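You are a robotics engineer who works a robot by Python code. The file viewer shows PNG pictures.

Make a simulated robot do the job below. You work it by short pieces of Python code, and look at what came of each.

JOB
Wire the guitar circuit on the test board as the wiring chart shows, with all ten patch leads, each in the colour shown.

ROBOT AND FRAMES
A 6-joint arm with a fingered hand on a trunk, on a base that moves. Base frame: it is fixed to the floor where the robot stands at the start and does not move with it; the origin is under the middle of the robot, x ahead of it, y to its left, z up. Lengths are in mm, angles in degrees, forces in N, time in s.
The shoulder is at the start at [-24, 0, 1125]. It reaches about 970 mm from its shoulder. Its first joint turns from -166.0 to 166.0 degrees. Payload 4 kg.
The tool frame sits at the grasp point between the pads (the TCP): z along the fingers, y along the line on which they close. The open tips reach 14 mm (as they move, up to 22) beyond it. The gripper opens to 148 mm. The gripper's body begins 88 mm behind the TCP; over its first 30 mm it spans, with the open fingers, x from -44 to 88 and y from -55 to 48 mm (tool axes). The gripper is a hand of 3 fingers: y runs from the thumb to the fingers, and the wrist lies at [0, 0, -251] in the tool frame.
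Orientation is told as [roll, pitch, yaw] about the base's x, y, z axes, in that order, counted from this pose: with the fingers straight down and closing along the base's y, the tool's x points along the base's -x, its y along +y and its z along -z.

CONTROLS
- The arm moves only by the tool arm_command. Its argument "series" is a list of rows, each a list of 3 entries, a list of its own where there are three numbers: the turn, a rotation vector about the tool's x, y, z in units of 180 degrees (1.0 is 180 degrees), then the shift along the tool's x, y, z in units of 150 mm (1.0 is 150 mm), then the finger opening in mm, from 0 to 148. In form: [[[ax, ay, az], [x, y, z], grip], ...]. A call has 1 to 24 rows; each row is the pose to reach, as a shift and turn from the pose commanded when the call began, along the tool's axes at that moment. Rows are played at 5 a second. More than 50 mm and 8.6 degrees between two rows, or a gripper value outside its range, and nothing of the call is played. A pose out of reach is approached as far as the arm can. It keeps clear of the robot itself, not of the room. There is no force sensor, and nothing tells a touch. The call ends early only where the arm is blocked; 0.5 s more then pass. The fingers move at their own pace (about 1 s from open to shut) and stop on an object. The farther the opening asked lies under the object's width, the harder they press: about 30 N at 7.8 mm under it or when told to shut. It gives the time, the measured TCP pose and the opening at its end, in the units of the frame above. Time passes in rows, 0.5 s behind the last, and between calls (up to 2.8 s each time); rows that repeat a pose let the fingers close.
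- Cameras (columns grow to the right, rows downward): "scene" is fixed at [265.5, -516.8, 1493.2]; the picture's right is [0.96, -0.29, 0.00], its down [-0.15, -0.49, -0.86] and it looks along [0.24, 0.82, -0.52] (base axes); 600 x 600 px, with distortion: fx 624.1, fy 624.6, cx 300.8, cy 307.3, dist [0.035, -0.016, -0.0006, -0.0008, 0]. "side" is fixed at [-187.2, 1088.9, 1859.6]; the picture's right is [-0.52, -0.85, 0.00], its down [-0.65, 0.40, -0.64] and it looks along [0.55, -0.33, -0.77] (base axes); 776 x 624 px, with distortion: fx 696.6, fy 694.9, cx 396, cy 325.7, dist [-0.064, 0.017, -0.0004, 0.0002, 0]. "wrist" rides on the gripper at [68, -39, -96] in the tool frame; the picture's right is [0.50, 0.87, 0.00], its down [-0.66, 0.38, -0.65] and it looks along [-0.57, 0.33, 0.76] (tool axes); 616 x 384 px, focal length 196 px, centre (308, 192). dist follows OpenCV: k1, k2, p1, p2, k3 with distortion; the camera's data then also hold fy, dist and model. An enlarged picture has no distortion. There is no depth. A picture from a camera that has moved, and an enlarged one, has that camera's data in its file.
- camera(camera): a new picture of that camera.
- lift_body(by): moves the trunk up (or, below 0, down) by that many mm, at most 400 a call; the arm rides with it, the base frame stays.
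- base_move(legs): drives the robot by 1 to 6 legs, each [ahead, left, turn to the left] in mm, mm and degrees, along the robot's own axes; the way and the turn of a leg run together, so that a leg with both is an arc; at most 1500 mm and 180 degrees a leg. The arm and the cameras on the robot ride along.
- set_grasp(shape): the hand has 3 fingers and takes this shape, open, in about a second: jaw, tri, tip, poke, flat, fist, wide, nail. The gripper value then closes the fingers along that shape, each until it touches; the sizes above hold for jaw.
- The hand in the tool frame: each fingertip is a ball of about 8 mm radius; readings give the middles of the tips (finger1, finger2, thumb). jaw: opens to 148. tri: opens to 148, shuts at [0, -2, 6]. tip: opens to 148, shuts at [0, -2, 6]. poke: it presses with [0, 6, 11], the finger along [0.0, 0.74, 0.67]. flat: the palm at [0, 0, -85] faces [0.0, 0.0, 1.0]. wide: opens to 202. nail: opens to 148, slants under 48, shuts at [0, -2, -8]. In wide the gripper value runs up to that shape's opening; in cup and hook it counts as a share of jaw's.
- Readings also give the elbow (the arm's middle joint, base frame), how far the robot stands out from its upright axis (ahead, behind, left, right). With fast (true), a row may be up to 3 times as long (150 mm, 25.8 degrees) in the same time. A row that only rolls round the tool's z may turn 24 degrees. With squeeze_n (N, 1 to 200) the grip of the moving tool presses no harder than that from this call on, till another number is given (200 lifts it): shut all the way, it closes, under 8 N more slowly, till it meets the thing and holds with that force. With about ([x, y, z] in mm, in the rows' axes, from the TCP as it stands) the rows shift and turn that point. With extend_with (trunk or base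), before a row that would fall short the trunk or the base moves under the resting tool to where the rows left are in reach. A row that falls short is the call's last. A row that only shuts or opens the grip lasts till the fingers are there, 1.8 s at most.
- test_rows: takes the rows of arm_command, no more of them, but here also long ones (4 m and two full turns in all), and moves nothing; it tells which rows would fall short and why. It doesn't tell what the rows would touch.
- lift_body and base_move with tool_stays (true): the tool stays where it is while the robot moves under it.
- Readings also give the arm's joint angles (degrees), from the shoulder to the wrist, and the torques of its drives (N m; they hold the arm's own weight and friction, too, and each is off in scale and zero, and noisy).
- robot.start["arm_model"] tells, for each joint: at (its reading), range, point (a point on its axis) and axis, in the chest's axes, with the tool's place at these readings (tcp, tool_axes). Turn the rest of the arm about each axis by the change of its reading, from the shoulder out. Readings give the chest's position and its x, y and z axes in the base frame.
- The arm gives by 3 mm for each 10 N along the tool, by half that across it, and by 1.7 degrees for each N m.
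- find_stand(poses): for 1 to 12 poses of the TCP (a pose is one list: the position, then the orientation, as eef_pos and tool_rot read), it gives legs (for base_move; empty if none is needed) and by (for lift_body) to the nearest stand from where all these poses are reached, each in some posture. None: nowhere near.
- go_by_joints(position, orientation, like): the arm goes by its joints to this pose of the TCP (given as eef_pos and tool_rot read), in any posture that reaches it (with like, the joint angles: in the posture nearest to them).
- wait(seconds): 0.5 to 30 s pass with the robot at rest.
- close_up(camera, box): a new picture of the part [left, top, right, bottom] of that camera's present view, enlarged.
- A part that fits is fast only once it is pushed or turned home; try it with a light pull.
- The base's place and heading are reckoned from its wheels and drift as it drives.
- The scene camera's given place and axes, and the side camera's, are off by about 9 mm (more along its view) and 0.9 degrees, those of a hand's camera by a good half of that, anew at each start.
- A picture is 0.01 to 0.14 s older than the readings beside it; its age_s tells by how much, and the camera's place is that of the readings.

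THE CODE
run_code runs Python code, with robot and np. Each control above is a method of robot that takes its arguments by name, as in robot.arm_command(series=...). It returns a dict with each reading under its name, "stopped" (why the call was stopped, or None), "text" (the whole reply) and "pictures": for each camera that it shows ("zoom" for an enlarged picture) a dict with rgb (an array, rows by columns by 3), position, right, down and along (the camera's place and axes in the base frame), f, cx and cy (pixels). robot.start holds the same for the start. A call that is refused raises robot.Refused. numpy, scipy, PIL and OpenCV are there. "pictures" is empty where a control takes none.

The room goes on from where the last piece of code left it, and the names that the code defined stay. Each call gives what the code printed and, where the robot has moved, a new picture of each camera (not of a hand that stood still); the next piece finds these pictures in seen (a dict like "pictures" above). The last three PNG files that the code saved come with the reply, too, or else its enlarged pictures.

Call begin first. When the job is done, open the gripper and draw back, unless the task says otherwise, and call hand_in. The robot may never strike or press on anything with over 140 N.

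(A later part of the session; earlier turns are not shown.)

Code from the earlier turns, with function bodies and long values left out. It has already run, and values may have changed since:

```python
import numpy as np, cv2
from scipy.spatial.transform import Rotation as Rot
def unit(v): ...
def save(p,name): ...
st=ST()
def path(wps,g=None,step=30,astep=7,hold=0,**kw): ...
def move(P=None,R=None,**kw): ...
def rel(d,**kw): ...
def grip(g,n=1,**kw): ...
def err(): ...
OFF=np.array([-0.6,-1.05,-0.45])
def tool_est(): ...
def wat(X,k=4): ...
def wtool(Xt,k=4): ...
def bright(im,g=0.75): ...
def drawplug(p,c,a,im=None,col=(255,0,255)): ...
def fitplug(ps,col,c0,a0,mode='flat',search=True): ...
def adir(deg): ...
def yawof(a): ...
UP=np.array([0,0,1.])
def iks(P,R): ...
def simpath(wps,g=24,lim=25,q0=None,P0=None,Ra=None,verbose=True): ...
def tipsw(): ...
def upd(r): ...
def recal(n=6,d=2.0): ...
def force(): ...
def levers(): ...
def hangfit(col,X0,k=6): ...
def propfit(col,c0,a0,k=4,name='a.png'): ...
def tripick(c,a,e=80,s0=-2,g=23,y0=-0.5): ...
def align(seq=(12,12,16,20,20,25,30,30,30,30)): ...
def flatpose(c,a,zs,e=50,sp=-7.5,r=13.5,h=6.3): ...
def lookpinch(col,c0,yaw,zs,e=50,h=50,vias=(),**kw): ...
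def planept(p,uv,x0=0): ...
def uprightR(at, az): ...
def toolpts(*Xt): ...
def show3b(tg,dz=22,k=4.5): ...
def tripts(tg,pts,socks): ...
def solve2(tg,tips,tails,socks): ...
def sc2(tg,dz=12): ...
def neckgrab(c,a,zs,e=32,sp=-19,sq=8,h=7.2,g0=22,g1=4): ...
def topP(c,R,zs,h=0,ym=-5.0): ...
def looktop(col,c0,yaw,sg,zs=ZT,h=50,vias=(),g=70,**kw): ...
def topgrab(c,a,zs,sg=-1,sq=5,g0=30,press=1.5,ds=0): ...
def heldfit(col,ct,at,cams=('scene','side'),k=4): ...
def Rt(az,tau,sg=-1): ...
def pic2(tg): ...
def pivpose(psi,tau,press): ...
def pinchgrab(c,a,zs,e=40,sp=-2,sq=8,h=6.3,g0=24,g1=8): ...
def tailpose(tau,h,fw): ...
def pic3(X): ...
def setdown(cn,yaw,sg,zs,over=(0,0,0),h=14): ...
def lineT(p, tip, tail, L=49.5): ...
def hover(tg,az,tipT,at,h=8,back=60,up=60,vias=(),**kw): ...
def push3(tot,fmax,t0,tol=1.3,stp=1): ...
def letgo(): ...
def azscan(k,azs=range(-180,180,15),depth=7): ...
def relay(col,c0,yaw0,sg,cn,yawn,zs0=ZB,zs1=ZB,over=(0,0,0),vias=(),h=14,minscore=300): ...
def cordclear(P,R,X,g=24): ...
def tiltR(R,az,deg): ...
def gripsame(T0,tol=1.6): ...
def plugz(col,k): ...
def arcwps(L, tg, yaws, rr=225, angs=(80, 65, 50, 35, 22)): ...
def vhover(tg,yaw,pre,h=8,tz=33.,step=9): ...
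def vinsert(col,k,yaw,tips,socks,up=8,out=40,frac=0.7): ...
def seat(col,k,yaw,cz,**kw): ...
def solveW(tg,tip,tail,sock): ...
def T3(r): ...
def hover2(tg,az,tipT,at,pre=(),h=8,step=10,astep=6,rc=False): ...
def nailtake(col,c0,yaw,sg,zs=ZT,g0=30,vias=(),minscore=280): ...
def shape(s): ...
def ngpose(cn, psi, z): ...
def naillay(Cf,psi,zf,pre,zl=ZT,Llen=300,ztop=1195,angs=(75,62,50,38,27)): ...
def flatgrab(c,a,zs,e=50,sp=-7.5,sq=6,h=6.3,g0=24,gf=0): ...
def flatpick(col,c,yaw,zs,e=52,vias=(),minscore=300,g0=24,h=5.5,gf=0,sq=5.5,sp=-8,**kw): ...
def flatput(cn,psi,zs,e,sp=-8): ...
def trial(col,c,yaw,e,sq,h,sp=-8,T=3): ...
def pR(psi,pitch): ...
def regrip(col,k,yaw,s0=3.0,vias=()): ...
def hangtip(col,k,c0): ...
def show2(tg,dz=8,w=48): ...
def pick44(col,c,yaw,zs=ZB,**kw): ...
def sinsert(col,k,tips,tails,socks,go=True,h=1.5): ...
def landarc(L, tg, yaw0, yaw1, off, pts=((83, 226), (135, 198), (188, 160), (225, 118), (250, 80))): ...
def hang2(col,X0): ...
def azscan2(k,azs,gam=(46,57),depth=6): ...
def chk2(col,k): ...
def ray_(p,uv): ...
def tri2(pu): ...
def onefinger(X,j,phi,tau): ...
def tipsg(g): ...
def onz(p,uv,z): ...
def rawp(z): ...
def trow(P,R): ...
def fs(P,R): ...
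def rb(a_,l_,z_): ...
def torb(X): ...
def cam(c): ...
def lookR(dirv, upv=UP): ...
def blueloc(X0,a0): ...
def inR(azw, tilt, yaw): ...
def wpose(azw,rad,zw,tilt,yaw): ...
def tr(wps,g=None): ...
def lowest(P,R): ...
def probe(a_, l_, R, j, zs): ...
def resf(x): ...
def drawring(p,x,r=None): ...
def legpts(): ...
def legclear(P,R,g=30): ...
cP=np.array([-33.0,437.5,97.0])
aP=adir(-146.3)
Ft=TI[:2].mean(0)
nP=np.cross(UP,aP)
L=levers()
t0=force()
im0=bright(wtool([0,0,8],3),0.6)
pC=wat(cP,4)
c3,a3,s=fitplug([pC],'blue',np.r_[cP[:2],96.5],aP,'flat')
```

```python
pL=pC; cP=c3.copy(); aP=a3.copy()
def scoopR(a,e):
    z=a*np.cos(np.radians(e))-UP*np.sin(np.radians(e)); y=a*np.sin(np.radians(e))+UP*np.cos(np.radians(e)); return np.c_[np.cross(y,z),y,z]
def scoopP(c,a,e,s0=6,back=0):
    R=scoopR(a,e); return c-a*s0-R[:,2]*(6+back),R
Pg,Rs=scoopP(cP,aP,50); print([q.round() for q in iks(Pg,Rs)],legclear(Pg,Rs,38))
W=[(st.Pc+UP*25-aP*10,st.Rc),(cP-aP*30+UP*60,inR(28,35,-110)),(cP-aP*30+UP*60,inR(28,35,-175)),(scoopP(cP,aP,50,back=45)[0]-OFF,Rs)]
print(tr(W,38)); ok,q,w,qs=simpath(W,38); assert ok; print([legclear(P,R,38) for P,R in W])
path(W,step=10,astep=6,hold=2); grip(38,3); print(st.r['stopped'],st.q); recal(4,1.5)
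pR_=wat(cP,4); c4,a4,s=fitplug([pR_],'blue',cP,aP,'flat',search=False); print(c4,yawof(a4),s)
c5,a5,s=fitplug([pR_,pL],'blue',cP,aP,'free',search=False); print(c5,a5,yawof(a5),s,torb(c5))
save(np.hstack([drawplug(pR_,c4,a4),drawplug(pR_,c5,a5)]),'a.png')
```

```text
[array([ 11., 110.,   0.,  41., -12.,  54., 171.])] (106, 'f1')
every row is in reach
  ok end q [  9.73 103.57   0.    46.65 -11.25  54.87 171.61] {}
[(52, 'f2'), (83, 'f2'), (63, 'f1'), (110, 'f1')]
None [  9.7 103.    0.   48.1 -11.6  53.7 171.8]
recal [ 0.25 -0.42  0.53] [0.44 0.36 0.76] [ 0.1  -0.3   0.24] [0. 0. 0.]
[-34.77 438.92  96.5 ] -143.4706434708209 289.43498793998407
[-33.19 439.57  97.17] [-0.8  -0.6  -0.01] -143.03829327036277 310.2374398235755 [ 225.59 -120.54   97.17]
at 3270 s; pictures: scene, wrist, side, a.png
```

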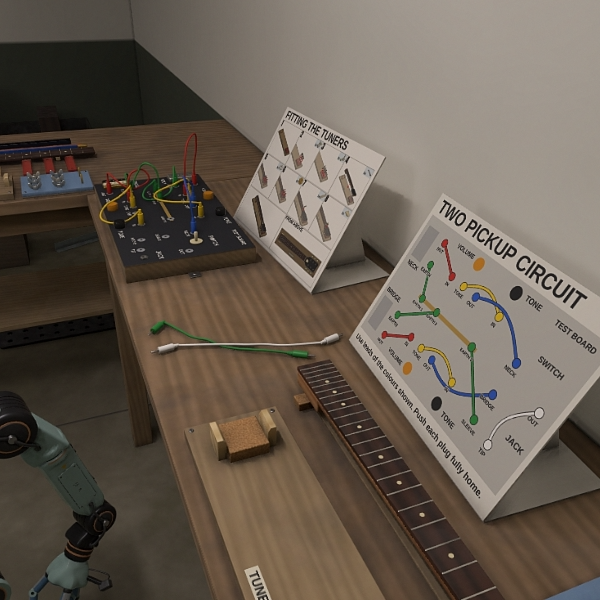

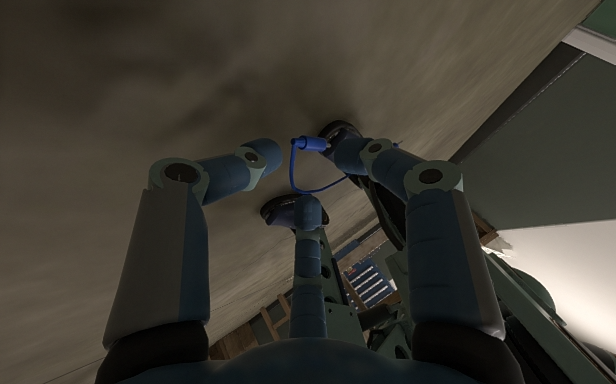

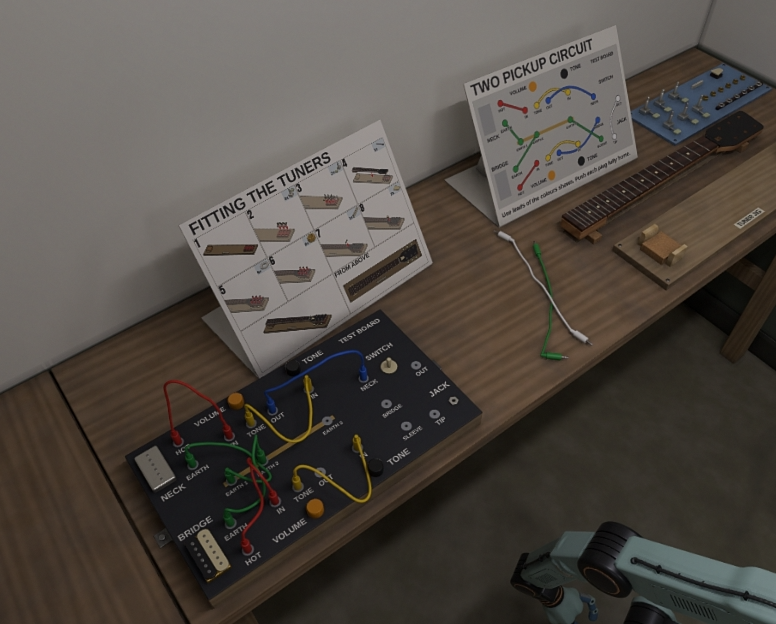

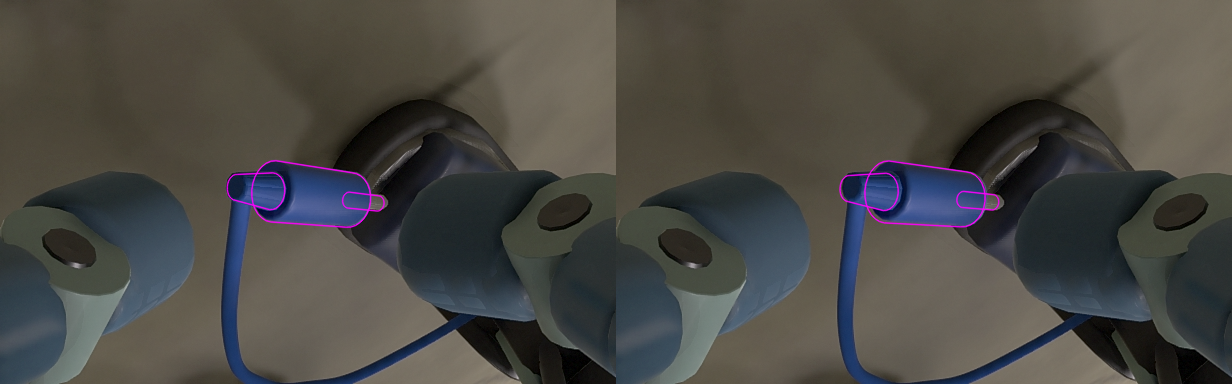

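```python
cP=np.array([-33.3,439.5,97.0]); aP=adir(-143)
Rs=inR(31,40,127); print(np.degrees(Rot.from_matrix(Rs@scoopR(aP,50).T).magnitude()))
TI=np.array(st.r['fingertips']); print(TI)
def rel2plug(X): 
    d=X-cP; return np.c_[-(d@aP),-(d@np.cross(UP,aP)),d[:,2]].round(1)   # station (tailward), left, up
C=cP-aP*6; Pg=C-Rs[:,2]*6
print('open tips',rel2plug(Pg+TI@Rs.T),[np.linalg.norm(torb(x)[:2]).round(1) for x in Pg+TI@Rs.T],[q.round() for q in iks(Pg,Rs)])
move(Pg-Rs[:,2]*22-OFF,Rs,step=5,astep=3,hold=2); recal(4,1.0); print(st.q)
p=wat(cP,5); c4,a4,s=fitplug([p],'blue',cP,aP,'flat',search=False); print(c4,yawof(a4),s)
c5,a5,s=fitplug([p,pL],'blue',cP,aP,'free',search=False); print(c5,a5,yawof(a5),s)
print(tr([(Pg-Rs[:,2]*b-OFF,Rs) for b in (15,10,6,3,0,-2,-4,-6,-8)])[:160])
save(np.hstack([drawplug(p,c4,a4),drawplug(p,cP,aP)]),'a.png')
```

```text
4.10258574528925
[[ 23.3  13.6   6.4]
 [-22.7  13.3   5.6]
 [  0.1 -27.2   6.5]]
open tips [[ -5.3 -23.5   6.8]
 [ -3.4  22.3  10.3]
 [ 26.6   0.6 -17.8]] [np.float64(266.0), np.float64(240.5), np.float64(277.4)] [array([ 12., 111.,   0.,  39.,  -8.,  56., 166.])]
recal [ 0.71 -0.81 -1.5 ] [0.74 0.3  0.32] [-0.11  0.02  0.2 ] [0.07 0.06 0.07]
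[ 12.  107.4   0.   42.1  -7.7  56.  166.2]
[-32.52 438.05  97.  ] -144.16410488389087 262.2980262446877
[-32.95 438.89  96.09] [-0.8  -0.6   0.01] -142.9172847467424 292.88806896287707
would fall short: row 8, 9 (row 8: the arm would meet the robot's body; short by 4.0 mm and 0.0 degrees; no clear posture reaches the last pose from here; it do
at 3274 s; pictures: scene, wrist, side, a.png
```

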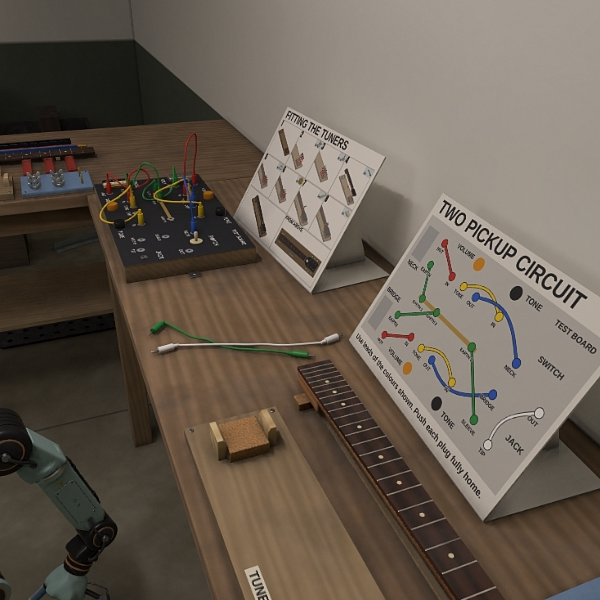

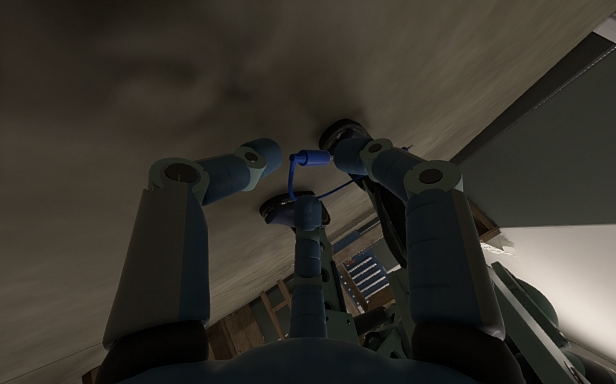

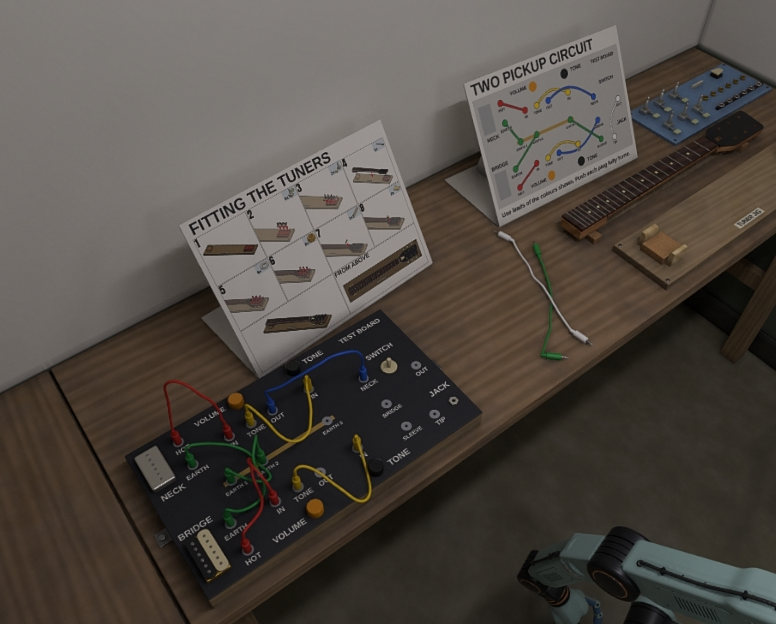

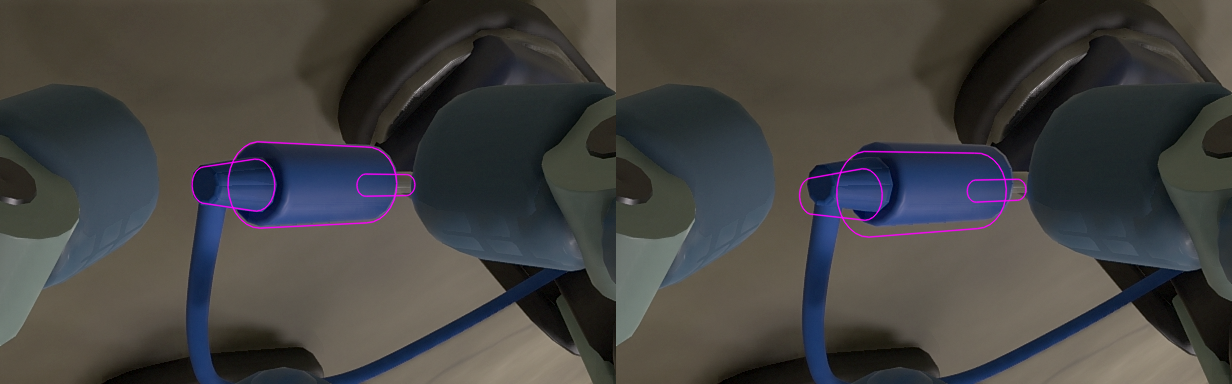

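```python
cs_=[]
for i in range(4):
    rel([0,0,1.0 if i%2==0 else -1.0],hold=2); p=wat(cP,5); c4,a4,s=fitplug([p],'blue',np.r_[cP[:2],96.5],aP,'flat',search=False); cs_.append(np.r_[c4,yawof(a4),s])
cs_=np.array(cs_); print(cs_.round(1)); cm=cs_.mean(0); cP=cm[:3]; aP=adir(cm[3])
C=cP-aP*6+UP*0.5; Pg=C-Rs[:,2]*6
move(Pg-Rs[:,2]*12-OFF,Rs,step=3,hold=1); move(Pg-OFF,Rs,step=2,hold=3); print(st.r['stopped'],(err()[0]-OFF).round(1),st.q)
print(rel2plug(tipsw()))
p=wat(cP,4); c4,a4,s=fitplug([p],'blue',cP,aP,'flat',search=False); print(c4,yawof(a4),s)
Pe,Re=tool_est(); print('plug in tool',Re.T@(c4-Pe),Re.T@a4)
save(np.hstack([drawplug(p,c4,a4),bright(wtool([0,-2,4],5),0.6)]),'a.png')
```

```text
[[ -32.8  438.4   96.5 -143.9  269.9]
 [ -33.4  438.7   96.5 -143.9  268. ]
 [ -33.5  438.2   96.5 -143.7  268.3]
 [ -32.9  438.2   96.5 -143.9  266.8]]
None [-0.9 -0.   1.4] [ 12.4 109.9   0.   40.2  -7.6  55.4 166.2]
[[ -5.8 -23.1   8.8]
 [ -4.4  22.7  12.3]
 [ 25.7   1.3 -15.9]]
[-33.02 438.    96.5 ] -144.4599010497509 256.50459513327974
plug in tool [ 0.8   3.6  10.55] [0.   0.77 0.64]
at 3280 s; pictures: scene, wrist, side, a.png
```

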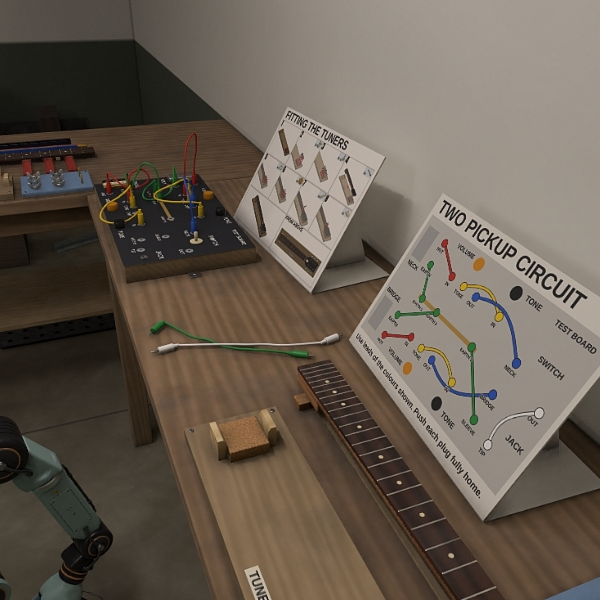

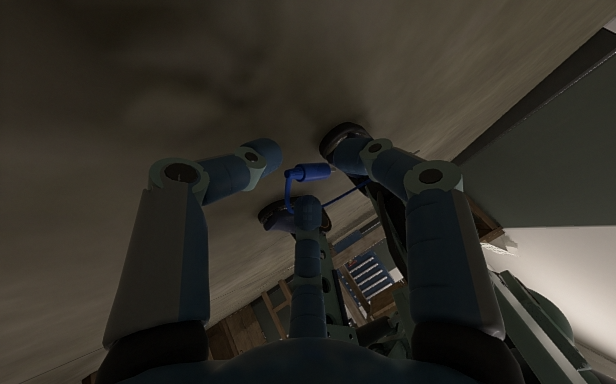

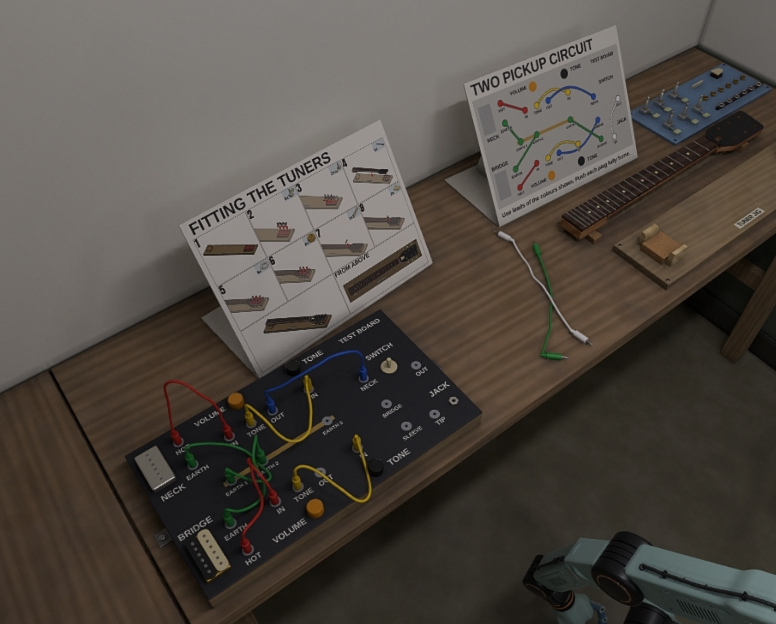

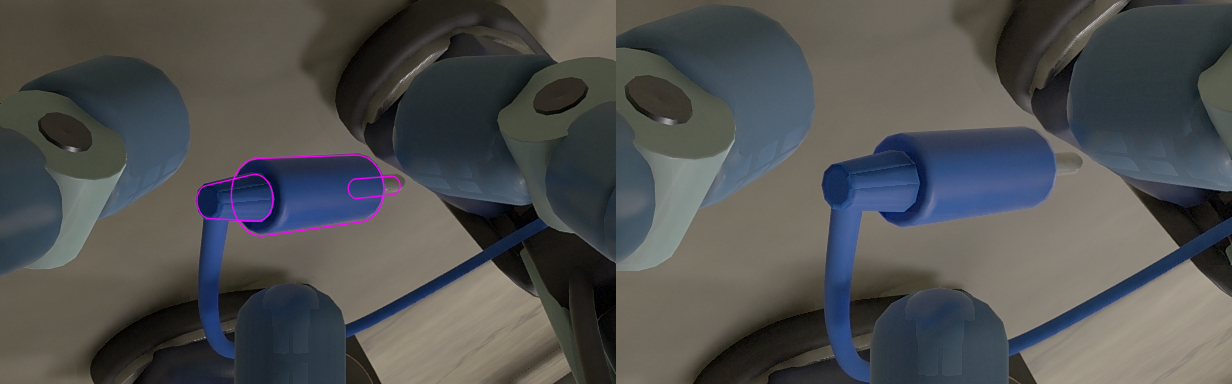

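```python
rel(aP*3+st.Rc[:,0]*0.6,step=1.5,hold=2); print(st.r['stopped'],(err()[0]-OFF).round(1),rel2plug(tipsw()))
grip(28,2,squeeze_n=4); grip(20,3,squeeze_n=4); print(st.r['fingertips'],rel2plug(tipsw()).tolist()); im0=bright(wtool([0,-2,4],5),0.6)
rel([0,0,4],step=1,hold=2); im1=bright(wtool([0,-2,4],5),0.6)
p=wtool([0,-2,4],5); c4,a4,s=fitplug([p],'blue',cP+UP*2,aP,'free',search=False); Pe,Re=tool_est(); print('plug in tool',Re.T@(c4-Pe),Re.T@a4,s)
save(np.hstack([im0,drawplug(p,c4,a4)]),'a.png')
```

```text
None [-0.8  0.9  0.2] [[ -8.1 -23.    7.6]
 [ -6.7  22.8  11.1]
 [ 23.4   1.4 -17.1]]
[[13.2, 8.0, 5.9], [-13.5, 8.2, 4.9], [0.2, -17.1, 4.6]] [[-3.6, -14.2, 5.8], [-2.7, 12.3, 8.4], [16.6, -0.5, -8.5]]
plug in tool [-0.46  1.2   9.57] [-0.06  0.59  0.81] 220.34830437699864
at 3286 s; pictures: scene, wrist, side, a.png
```

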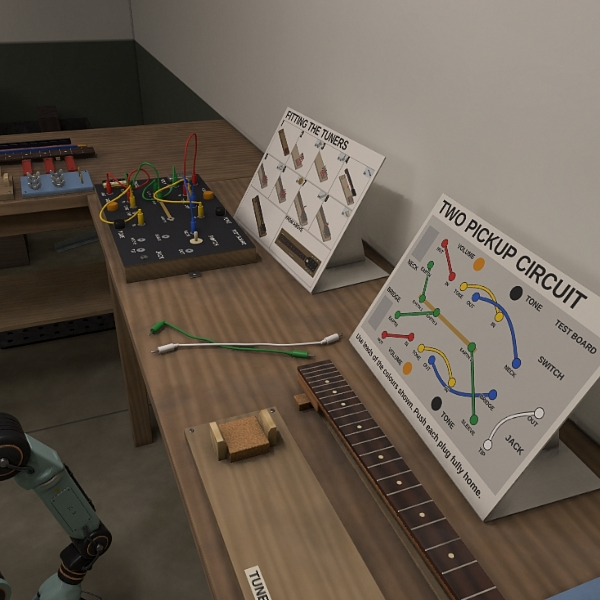

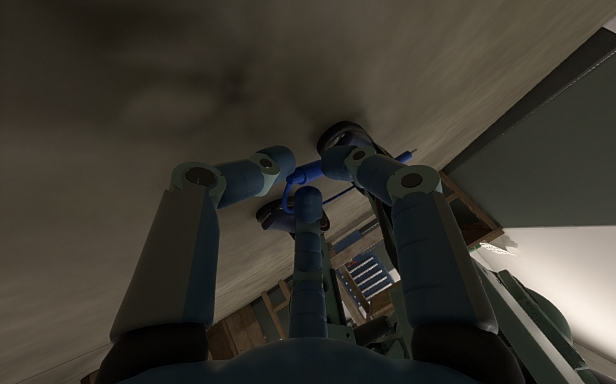

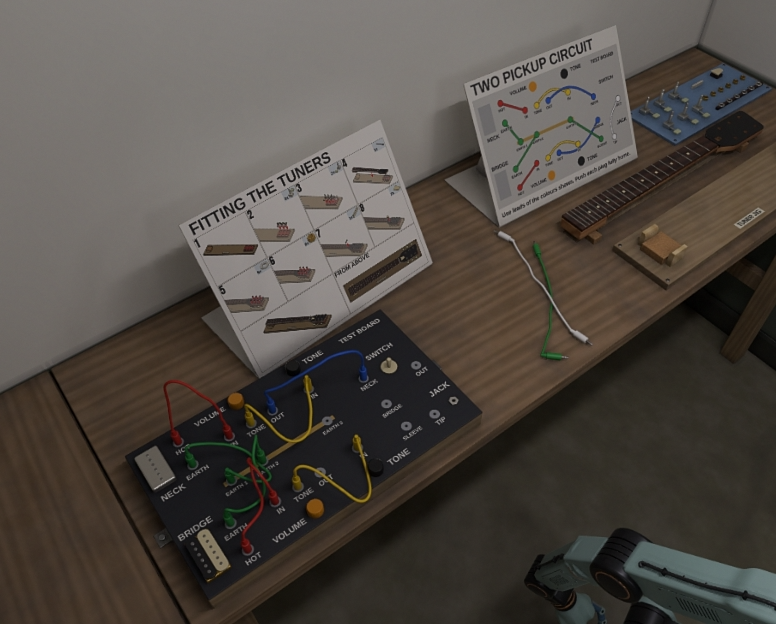

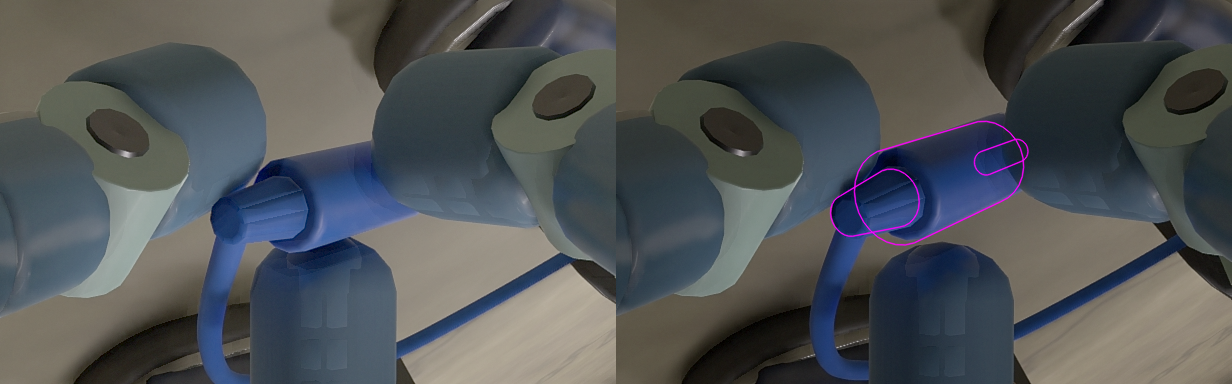

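```python
grip(0,7,squeeze_n=6); print(st.r['fingertips'],st.r['finger_gap'],(err()[0]-OFF).round(1)); im0=bright(wtool([0,-2,4],5),0.6)
rel([0,0,4],step=1,hold=3); print(st.r['fingertips'],st.r['finger_gap'])
save(np.hstack([im0,bright(wtool([0,-2,4],5),0.6)]),'a.png')
```

```text
[[11.3, 5.7, 5.5], [-11.6, 5.7, 6.7], [-0.8, -13.5, 5.7]] 10.7 [ 0.  -0.1  1.2]
[[11.3, 5.7, 5.5], [-11.6, 5.7, 6.7], [-0.8, -13.5, 5.7]] 10.7
at 3290 s; pictures: scene, wrist, side, a.png
```

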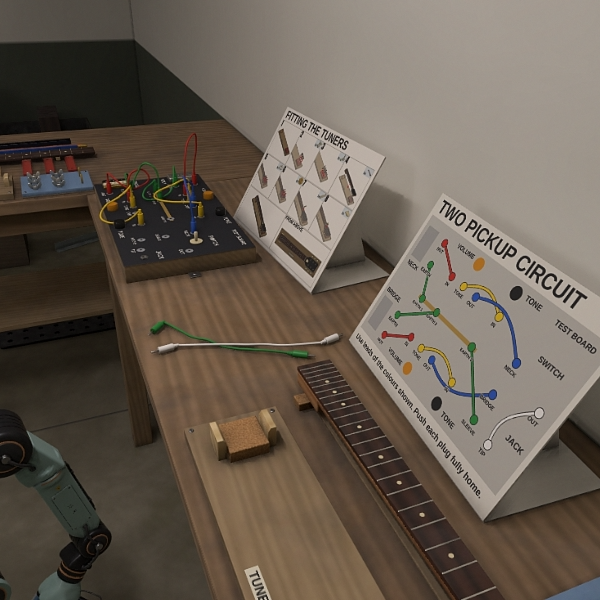

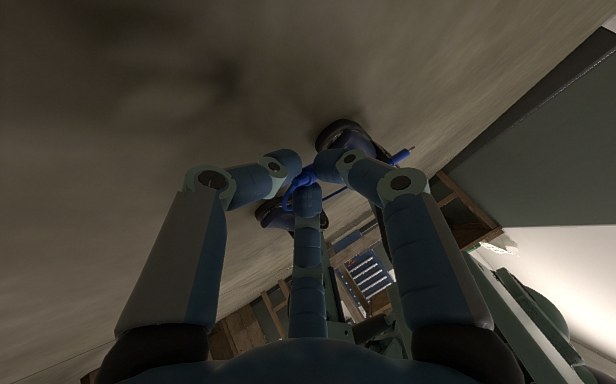

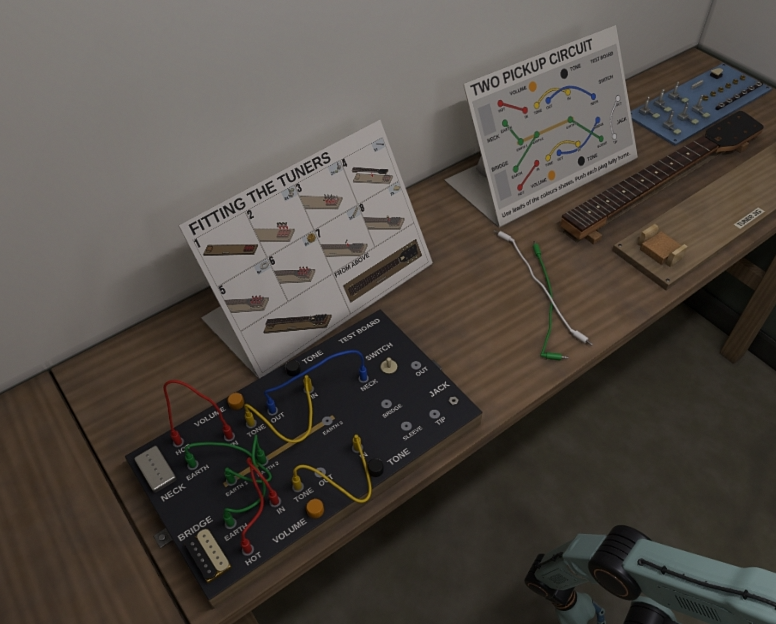

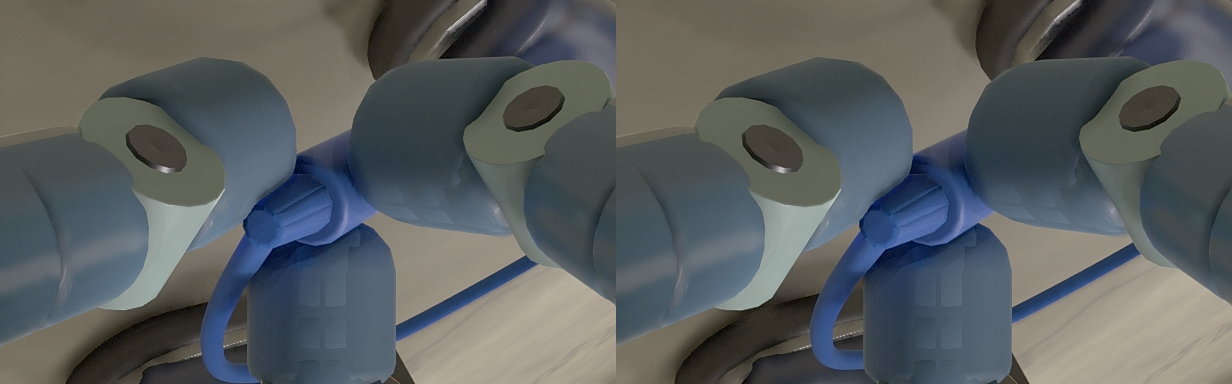

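```python
def inhandfit(ct,at_,k=5):
    p=wtool([0,-2,4],k); Pe,Re=tool_est(); c,a,s=fitplug([p],'blue',Pe+Re@np.array(ct,float),Re@unit(np.array(at_,float)),'free',search=False)
    return p,c,a,s,Re.T@(c-Pe),Re.T@a
p,c,a,s,ct,at_=inhandfit([0,2.5,10.5],[0,0.57,0.82]); print(c,a,s,ct,at_,'tip',c+a*26.5,torb(c+a*26.5))
ims=[drawplug(p,c,a)]
grip(13,3,squeeze_n=4); print(st.r['fingertips'],st.r['finger_gap']); ims.append(bright(wtool([0,-2,4],5),0.6))
rel(UP*3+aP*2,step=1,hold=2); print(st.r['stopped'],st.r['fingertips']); ims.append(bright(wtool([0,-2,4],5),0.6))
save(np.hstack(ims),'a.png')
```

```text
[-40.5  441.91 103.57] [-0.55 -0.76 -0.34] 224.35868959892474 [-7.57  3.44 11.78] [0.33 0.47 0.82] tip [-54.97 421.64  94.52] [ 197.81 -125.42   94.52]
[[11.6, 7.0, 6.4], [-12.3, 6.1, 5.2], [0.5, -14.1, 5.9]] 12.4
None [[11.6, 7.0, 6.4], [-12.3, 6.1, 5.2], [0.5, -14.5, 4.6]]
at 3292 s; pictures: scene, wrist, side, a.png
```

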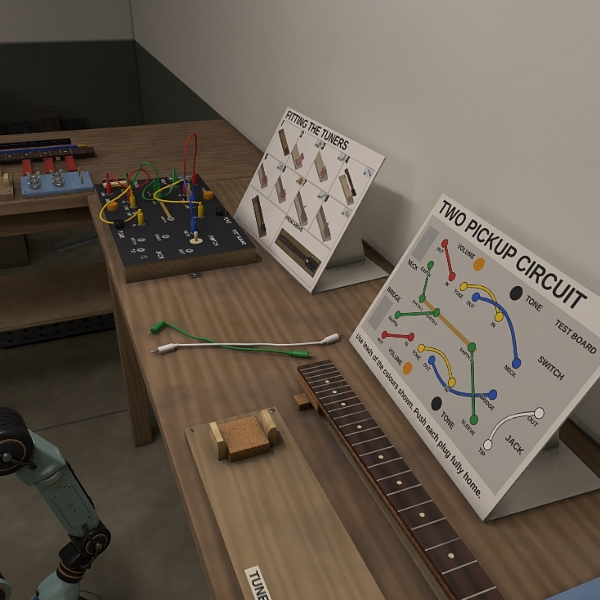

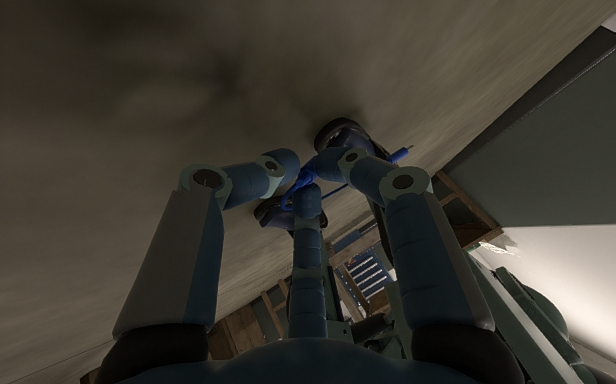

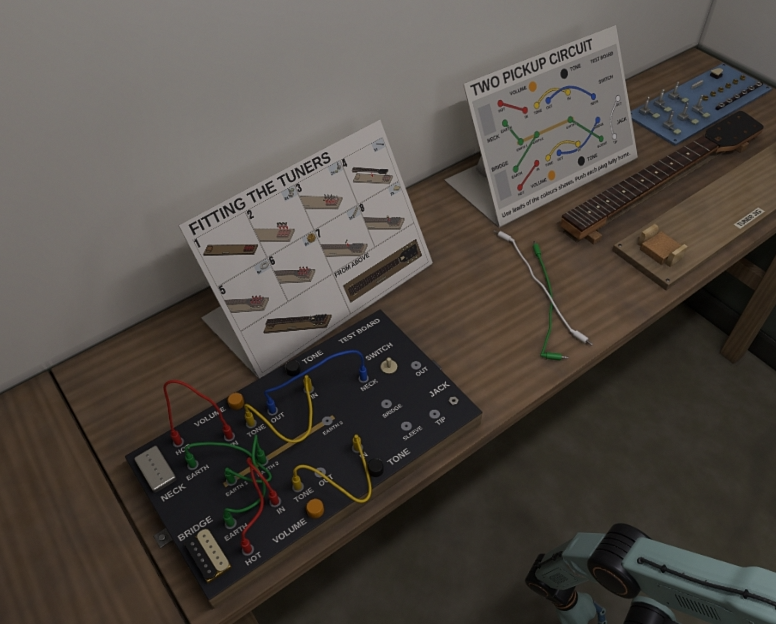

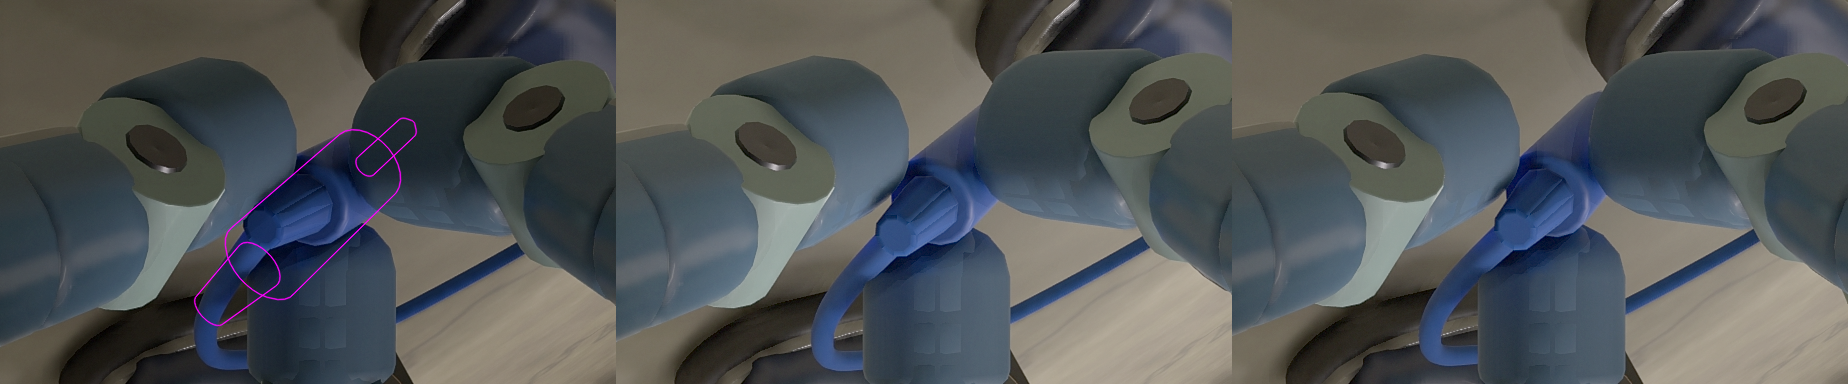

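```python
def ptool(p,uv,x0=0.):
    Pe,Re=tool_est(); o,d=ray_(p,uv); o=Re.T@(o-Pe); d=Re.T@d; return o+d*(x0-o[0])/d[0]
p=wtool([0,-2,4],5)
for tl,sh in [((264,229),(315,204)),((279,236),(315,200)),((288,232),(320,196))]:
    A_,B_=ptool(p,tl),ptool(p,sh); d_=unit(B_-A_); print(A_.round(1),B_.round(1),np.linalg.norm(B_-A_).round(1),d_.round(2))
Pe,Re=tool_est(); tipw=Pe+Re@(B_+d_*39.5); print('tip',tipw)
ims=[]
for i in range(3):
    rel(UP*2.5+aP*3.0,step=1,hold=2); print(st.r['stopped'],st.r['fingertips'],(err()[0]-OFF).round(1)); ims.append(bright(wtool([0,-2,4],5),0.6))
save(np.hstack(ims),'a.png')
```

```text
[ 0.  -7.7 -7.5] [ 0.  -0.9  2. ] 11.7 [0.   0.59 0.81]
[ 0.  -5.7 -7.5] [ 0.  -0.9  2.9] 11.5 [0.   0.42 0.91]
[ 0.  -4.6 -6. ] [ 0.  -0.1  4.2] 11.2 [0.   0.4  0.92]
tip [-59.56 419.67  91.57]
None [[11.6, 7.0, 6.4], [-12.3, 6.1, 5.2], [0.5, -14.5, 4.6]] [ 0.1 -0.3  0.2]
None [[11.6, 7.0, 6.4], [-12.3, 6.1, 5.2], [0.5, -14.5, 4.6]] [ 0.3 -0.9  0.6]
None [[11.6, 7.0, 6.4], [-12.3, 6.1, 5.2], [0.5, -14.5, 4.6]] [-1.   0.1  1.9]
at 3296 s; pictures: scene, wrist, side, a.png
```

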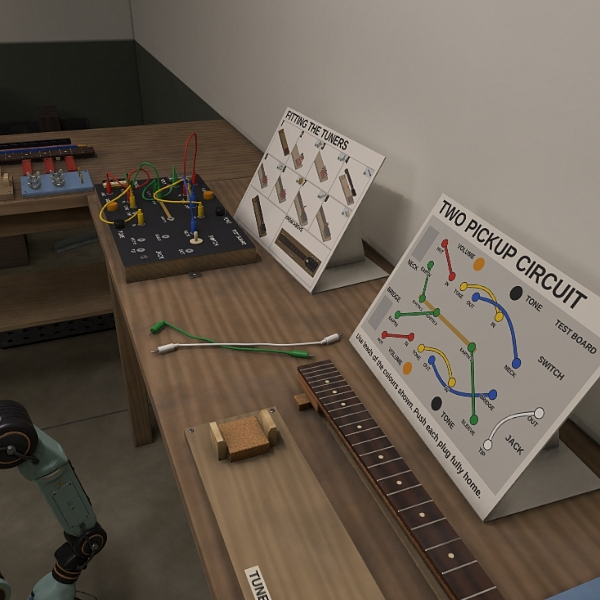

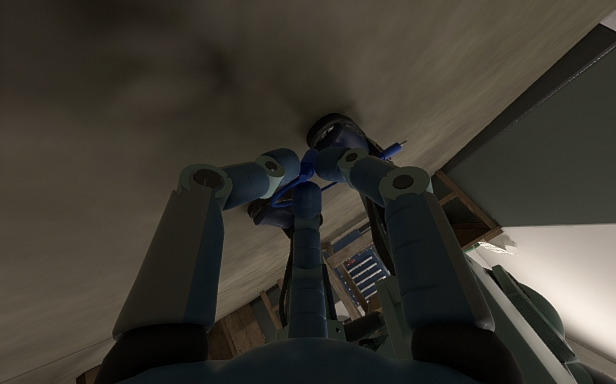

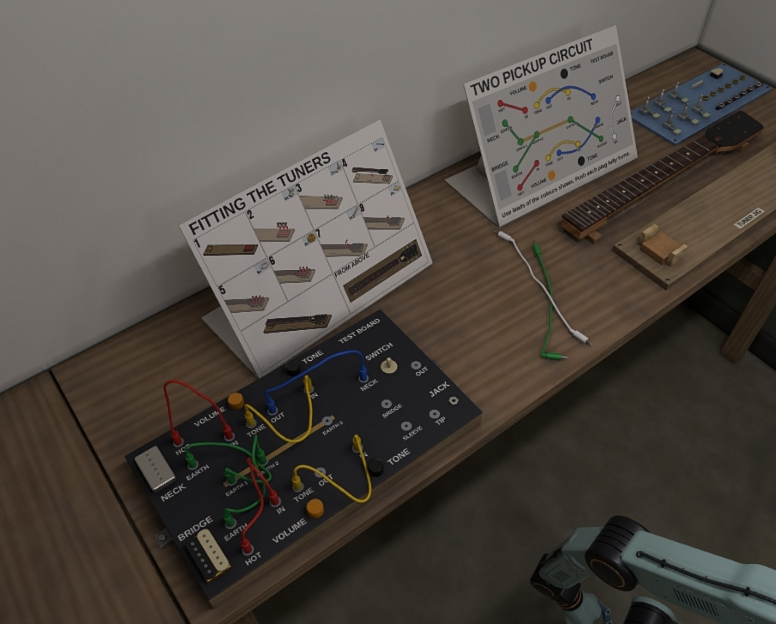

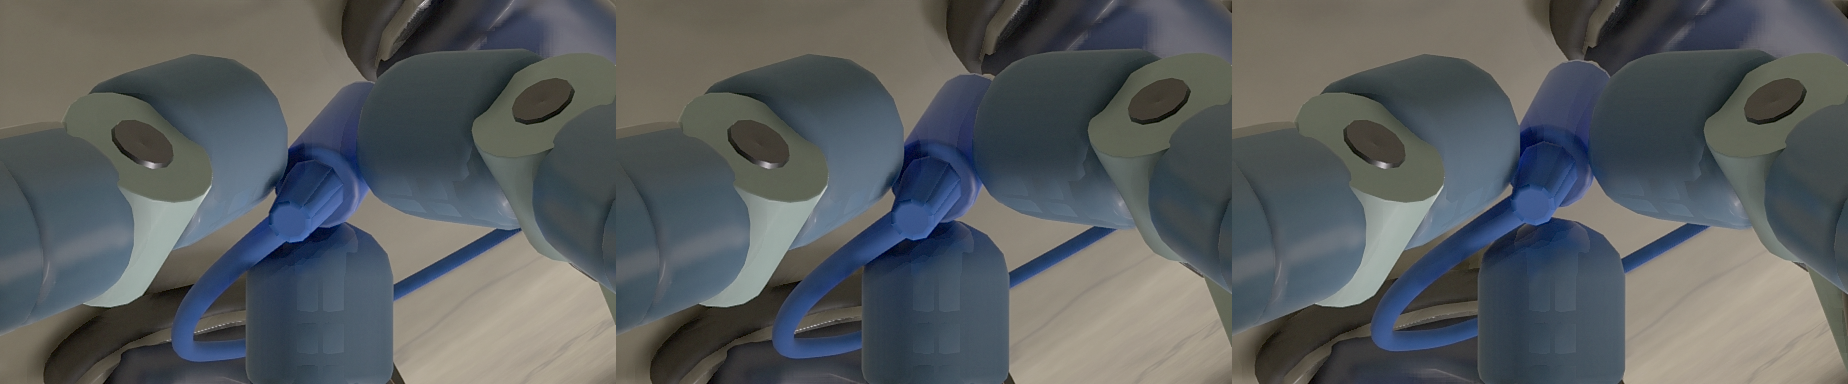

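```python
p=wtool([0,-2,4],5)
A_,B_=ptool(p,(303,202)),ptool(p,(324,172)); d_=unit(B_-A_); print(A_.round(1),B_.round(1),d_.round(2))
rel(st.Rc[:,2]*1.0,step=1,hold=1)
grip(0,6,squeeze_n=6); print(st.r['fingertips'],st.r['finger_gap']); ims=[bright(wtool([0,-2,4],5),0.6)]
rel(UP*4,step=1,hold=2); print(st.r['fingertips'],st.r['finger_gap']); ims.append(bright(wtool([0,-2,4],5),0.6))
save(np.hstack(ims),'a.png')
```

```text
[ 0.  -2.6  1.3] [ 0.   0.5 10. ] [0.   0.33 0.94]
[[9.9, 5.9, 6.1], [-9.2, 4.2, 6.7], [0.2, -11.6, 6.1]] 7.2
[[9.9, 5.9, 6.1], [-9.2, 4.2, 6.7], [0.2, -11.6, 6.1]] 7.3
at 3299 s; pictures: scene, wrist, side, a.png
```

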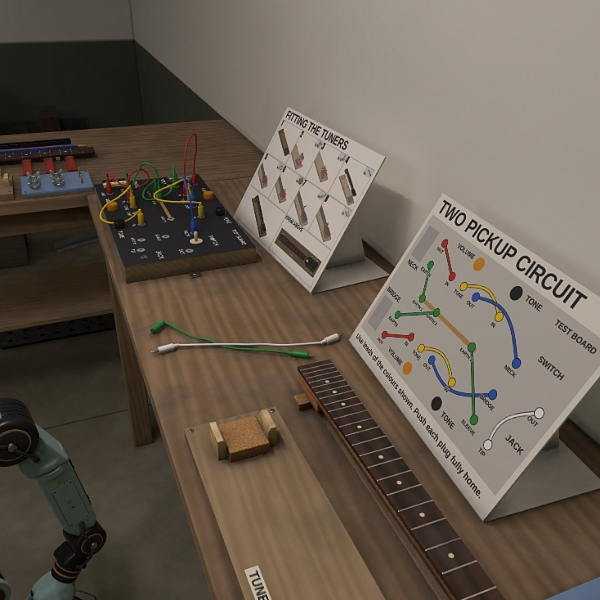

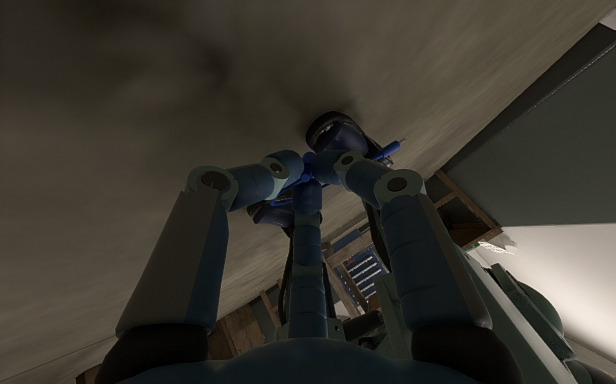

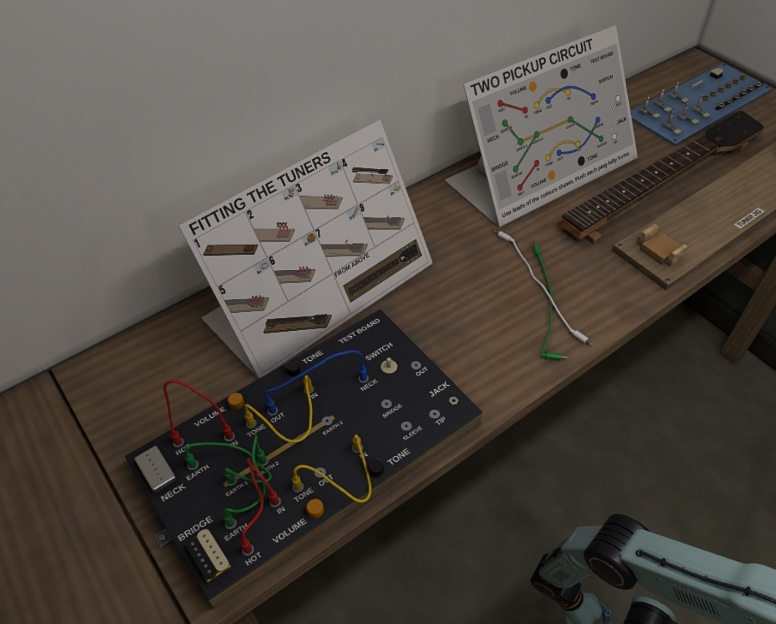

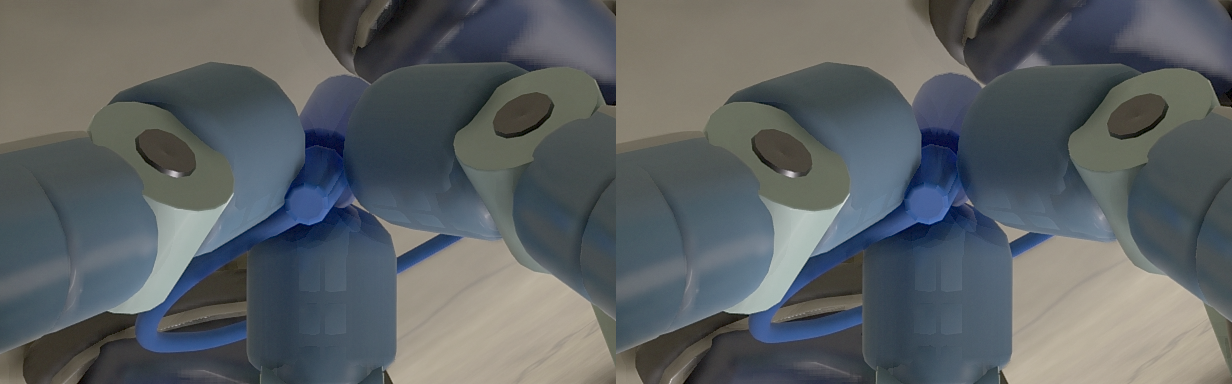

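```python
ims=[]
upd(robot.wait(seconds=12)); print(st.r['fingertips'],st.r['finger_gap']); ims.append(bright(wtool([0,0,4],6),0.6))
grip(0,5,squeeze_n=10); upd(robot.wait(seconds=10)); print(st.r['fingertips'],st.r['finger_gap']); ims.append(bright(wtool([0,0,4],6),0.6))
for i in range(3):
    rel(UP*14,step=14,hold=0); rel(-UP*14,step=14,hold=0)
upd(robot.wait(seconds=3)); print(st.r['fingertips'],st.r['finger_gap']); ims.append(bright(wtool([0,0,4],6),0.6))
save(np.hstack(ims),'a.png')
```

```text
[[9.3, 6.3, 5.9], [-9.2, 4.2, 6.7], [0.2, -11.6, 6.1]] 7.3
[[8.2, 4.8, 5.2], [-8.0, 4.0, 5.6], [0.2, -11.6, 6.1]] 6.0
[[8.2, 4.8, 5.2], [-8.6, 4.0, 4.8], [0.2, -11.6, 6.1]] 6.0
at 3329 s; pictures: scene, wrist, side, a.png
```

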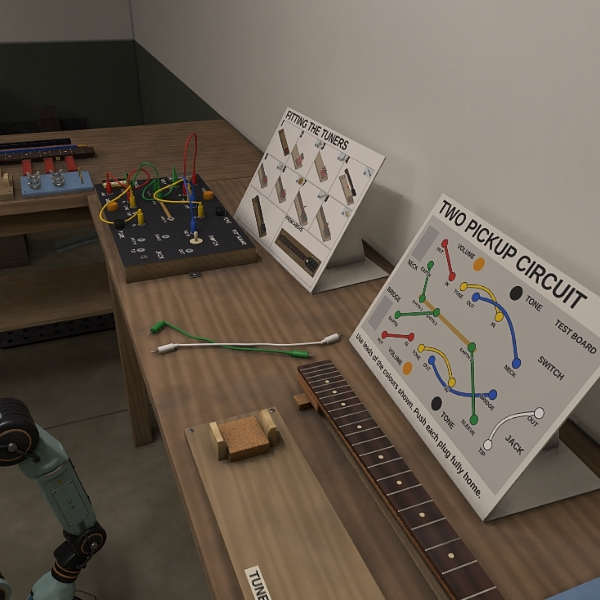

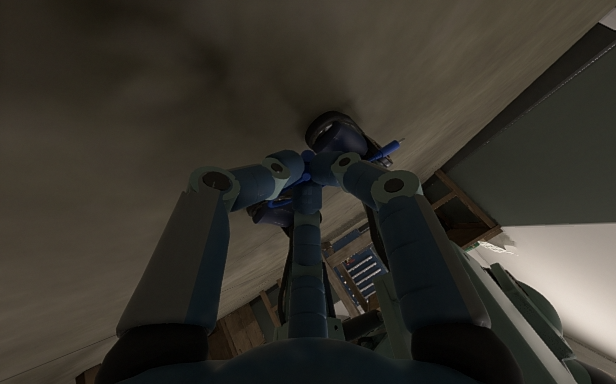

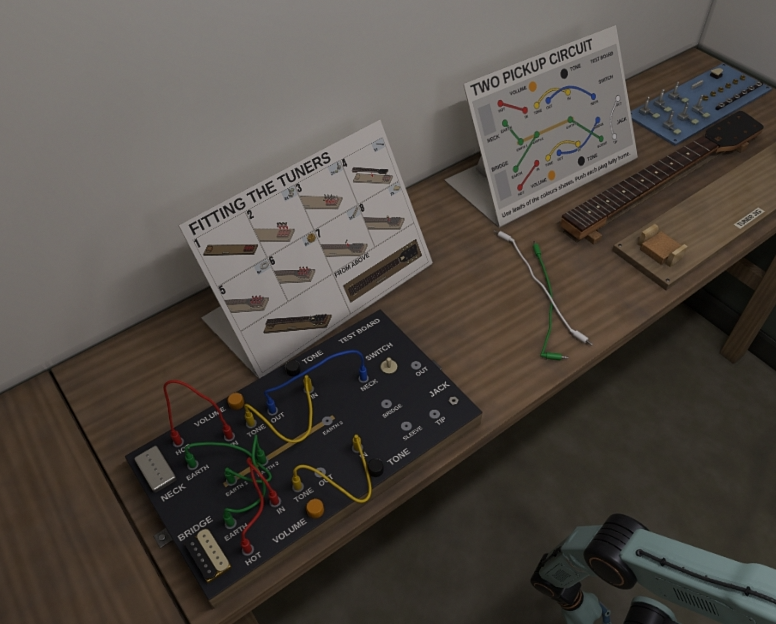

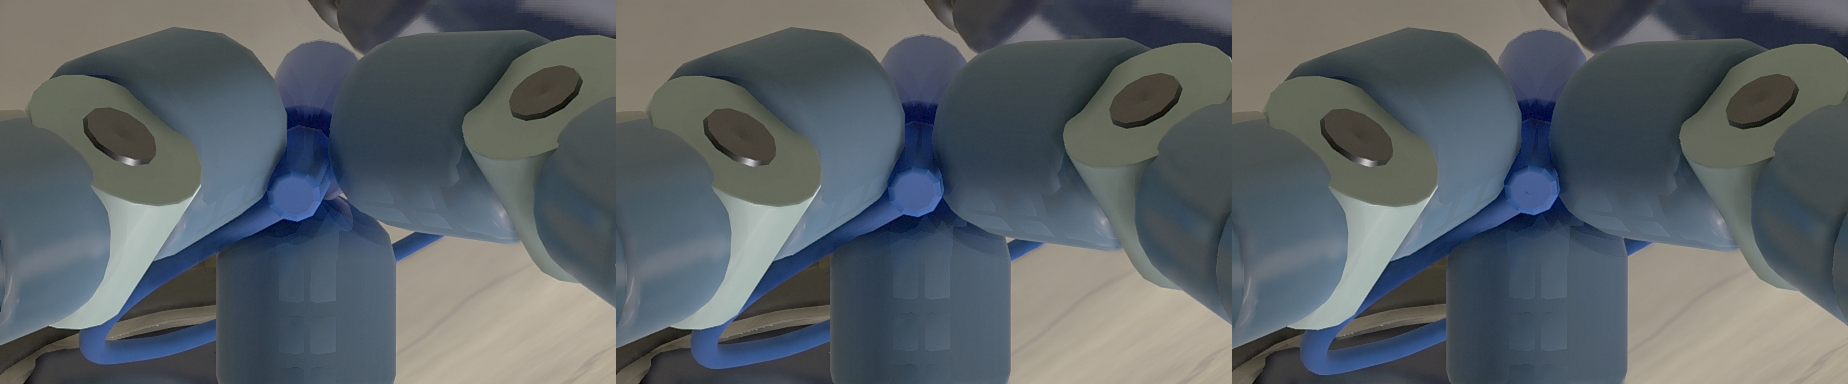

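```python
def tailimg(): 
    return bright(wtool([0,0,4],6),0.6)
def shiftpx(a_,b_,box=(268,160,335,222)):
    g1=a_[box[1]:box[3],box[0]:box[2],2].astype(np.float32); g2=b_[box[1]-15:box[3]+15,box[0]-15:box[2]+15,2].astype(np.float32)
    g1=cv2.resize(g1,None,fx=4,fy=4,interpolation=cv2.INTER_CUBIC); g2=cv2.resize(g2,None,fx=4,fy=4,interpolation=cv2.INTER_CUBIC)
    r=cv2.matchTemplate(g2,g1,cv2.TM_CCOEFF_NORMED); _,mx,_,loc=cv2.minMaxLoc(r); return loc[0]/4-15,loc[1]/4-15,round(mx,2)
ref=tailimg(); ims=[ref]
for i in range(2):
    upd(robot.wait(seconds=30)); im=tailimg(); ims.append(im); print(st.r['fingertips'],shiftpx(ref,im))
p=wtool([0,0,4],6); print(ptool(p,(300,189)),ptool(p,(300,183)))
save(np.hstack([cv2.resize(i[90:290,200:400],(500,500),interpolation=cv2.INTER_CUBIC) for i in ims]),'a.png')
```

```text
[[8.2, 4.8, 5.2], [-8.6, 4.0, 4.8], [0.2, -11.6, 6.1]] (0.0, -0.25, 1.0)
[[8.2, 4.8, 5.2], [-8.6, 4.0, 4.8], [0.2, -11.6, 6.1]] (-1.0, -1.0, 0.99)
[ 0.   -0.67  3.65] [ 0.   -0.67  4.73]
at 3389 s; pictures: scene, wrist, side, a.png
```

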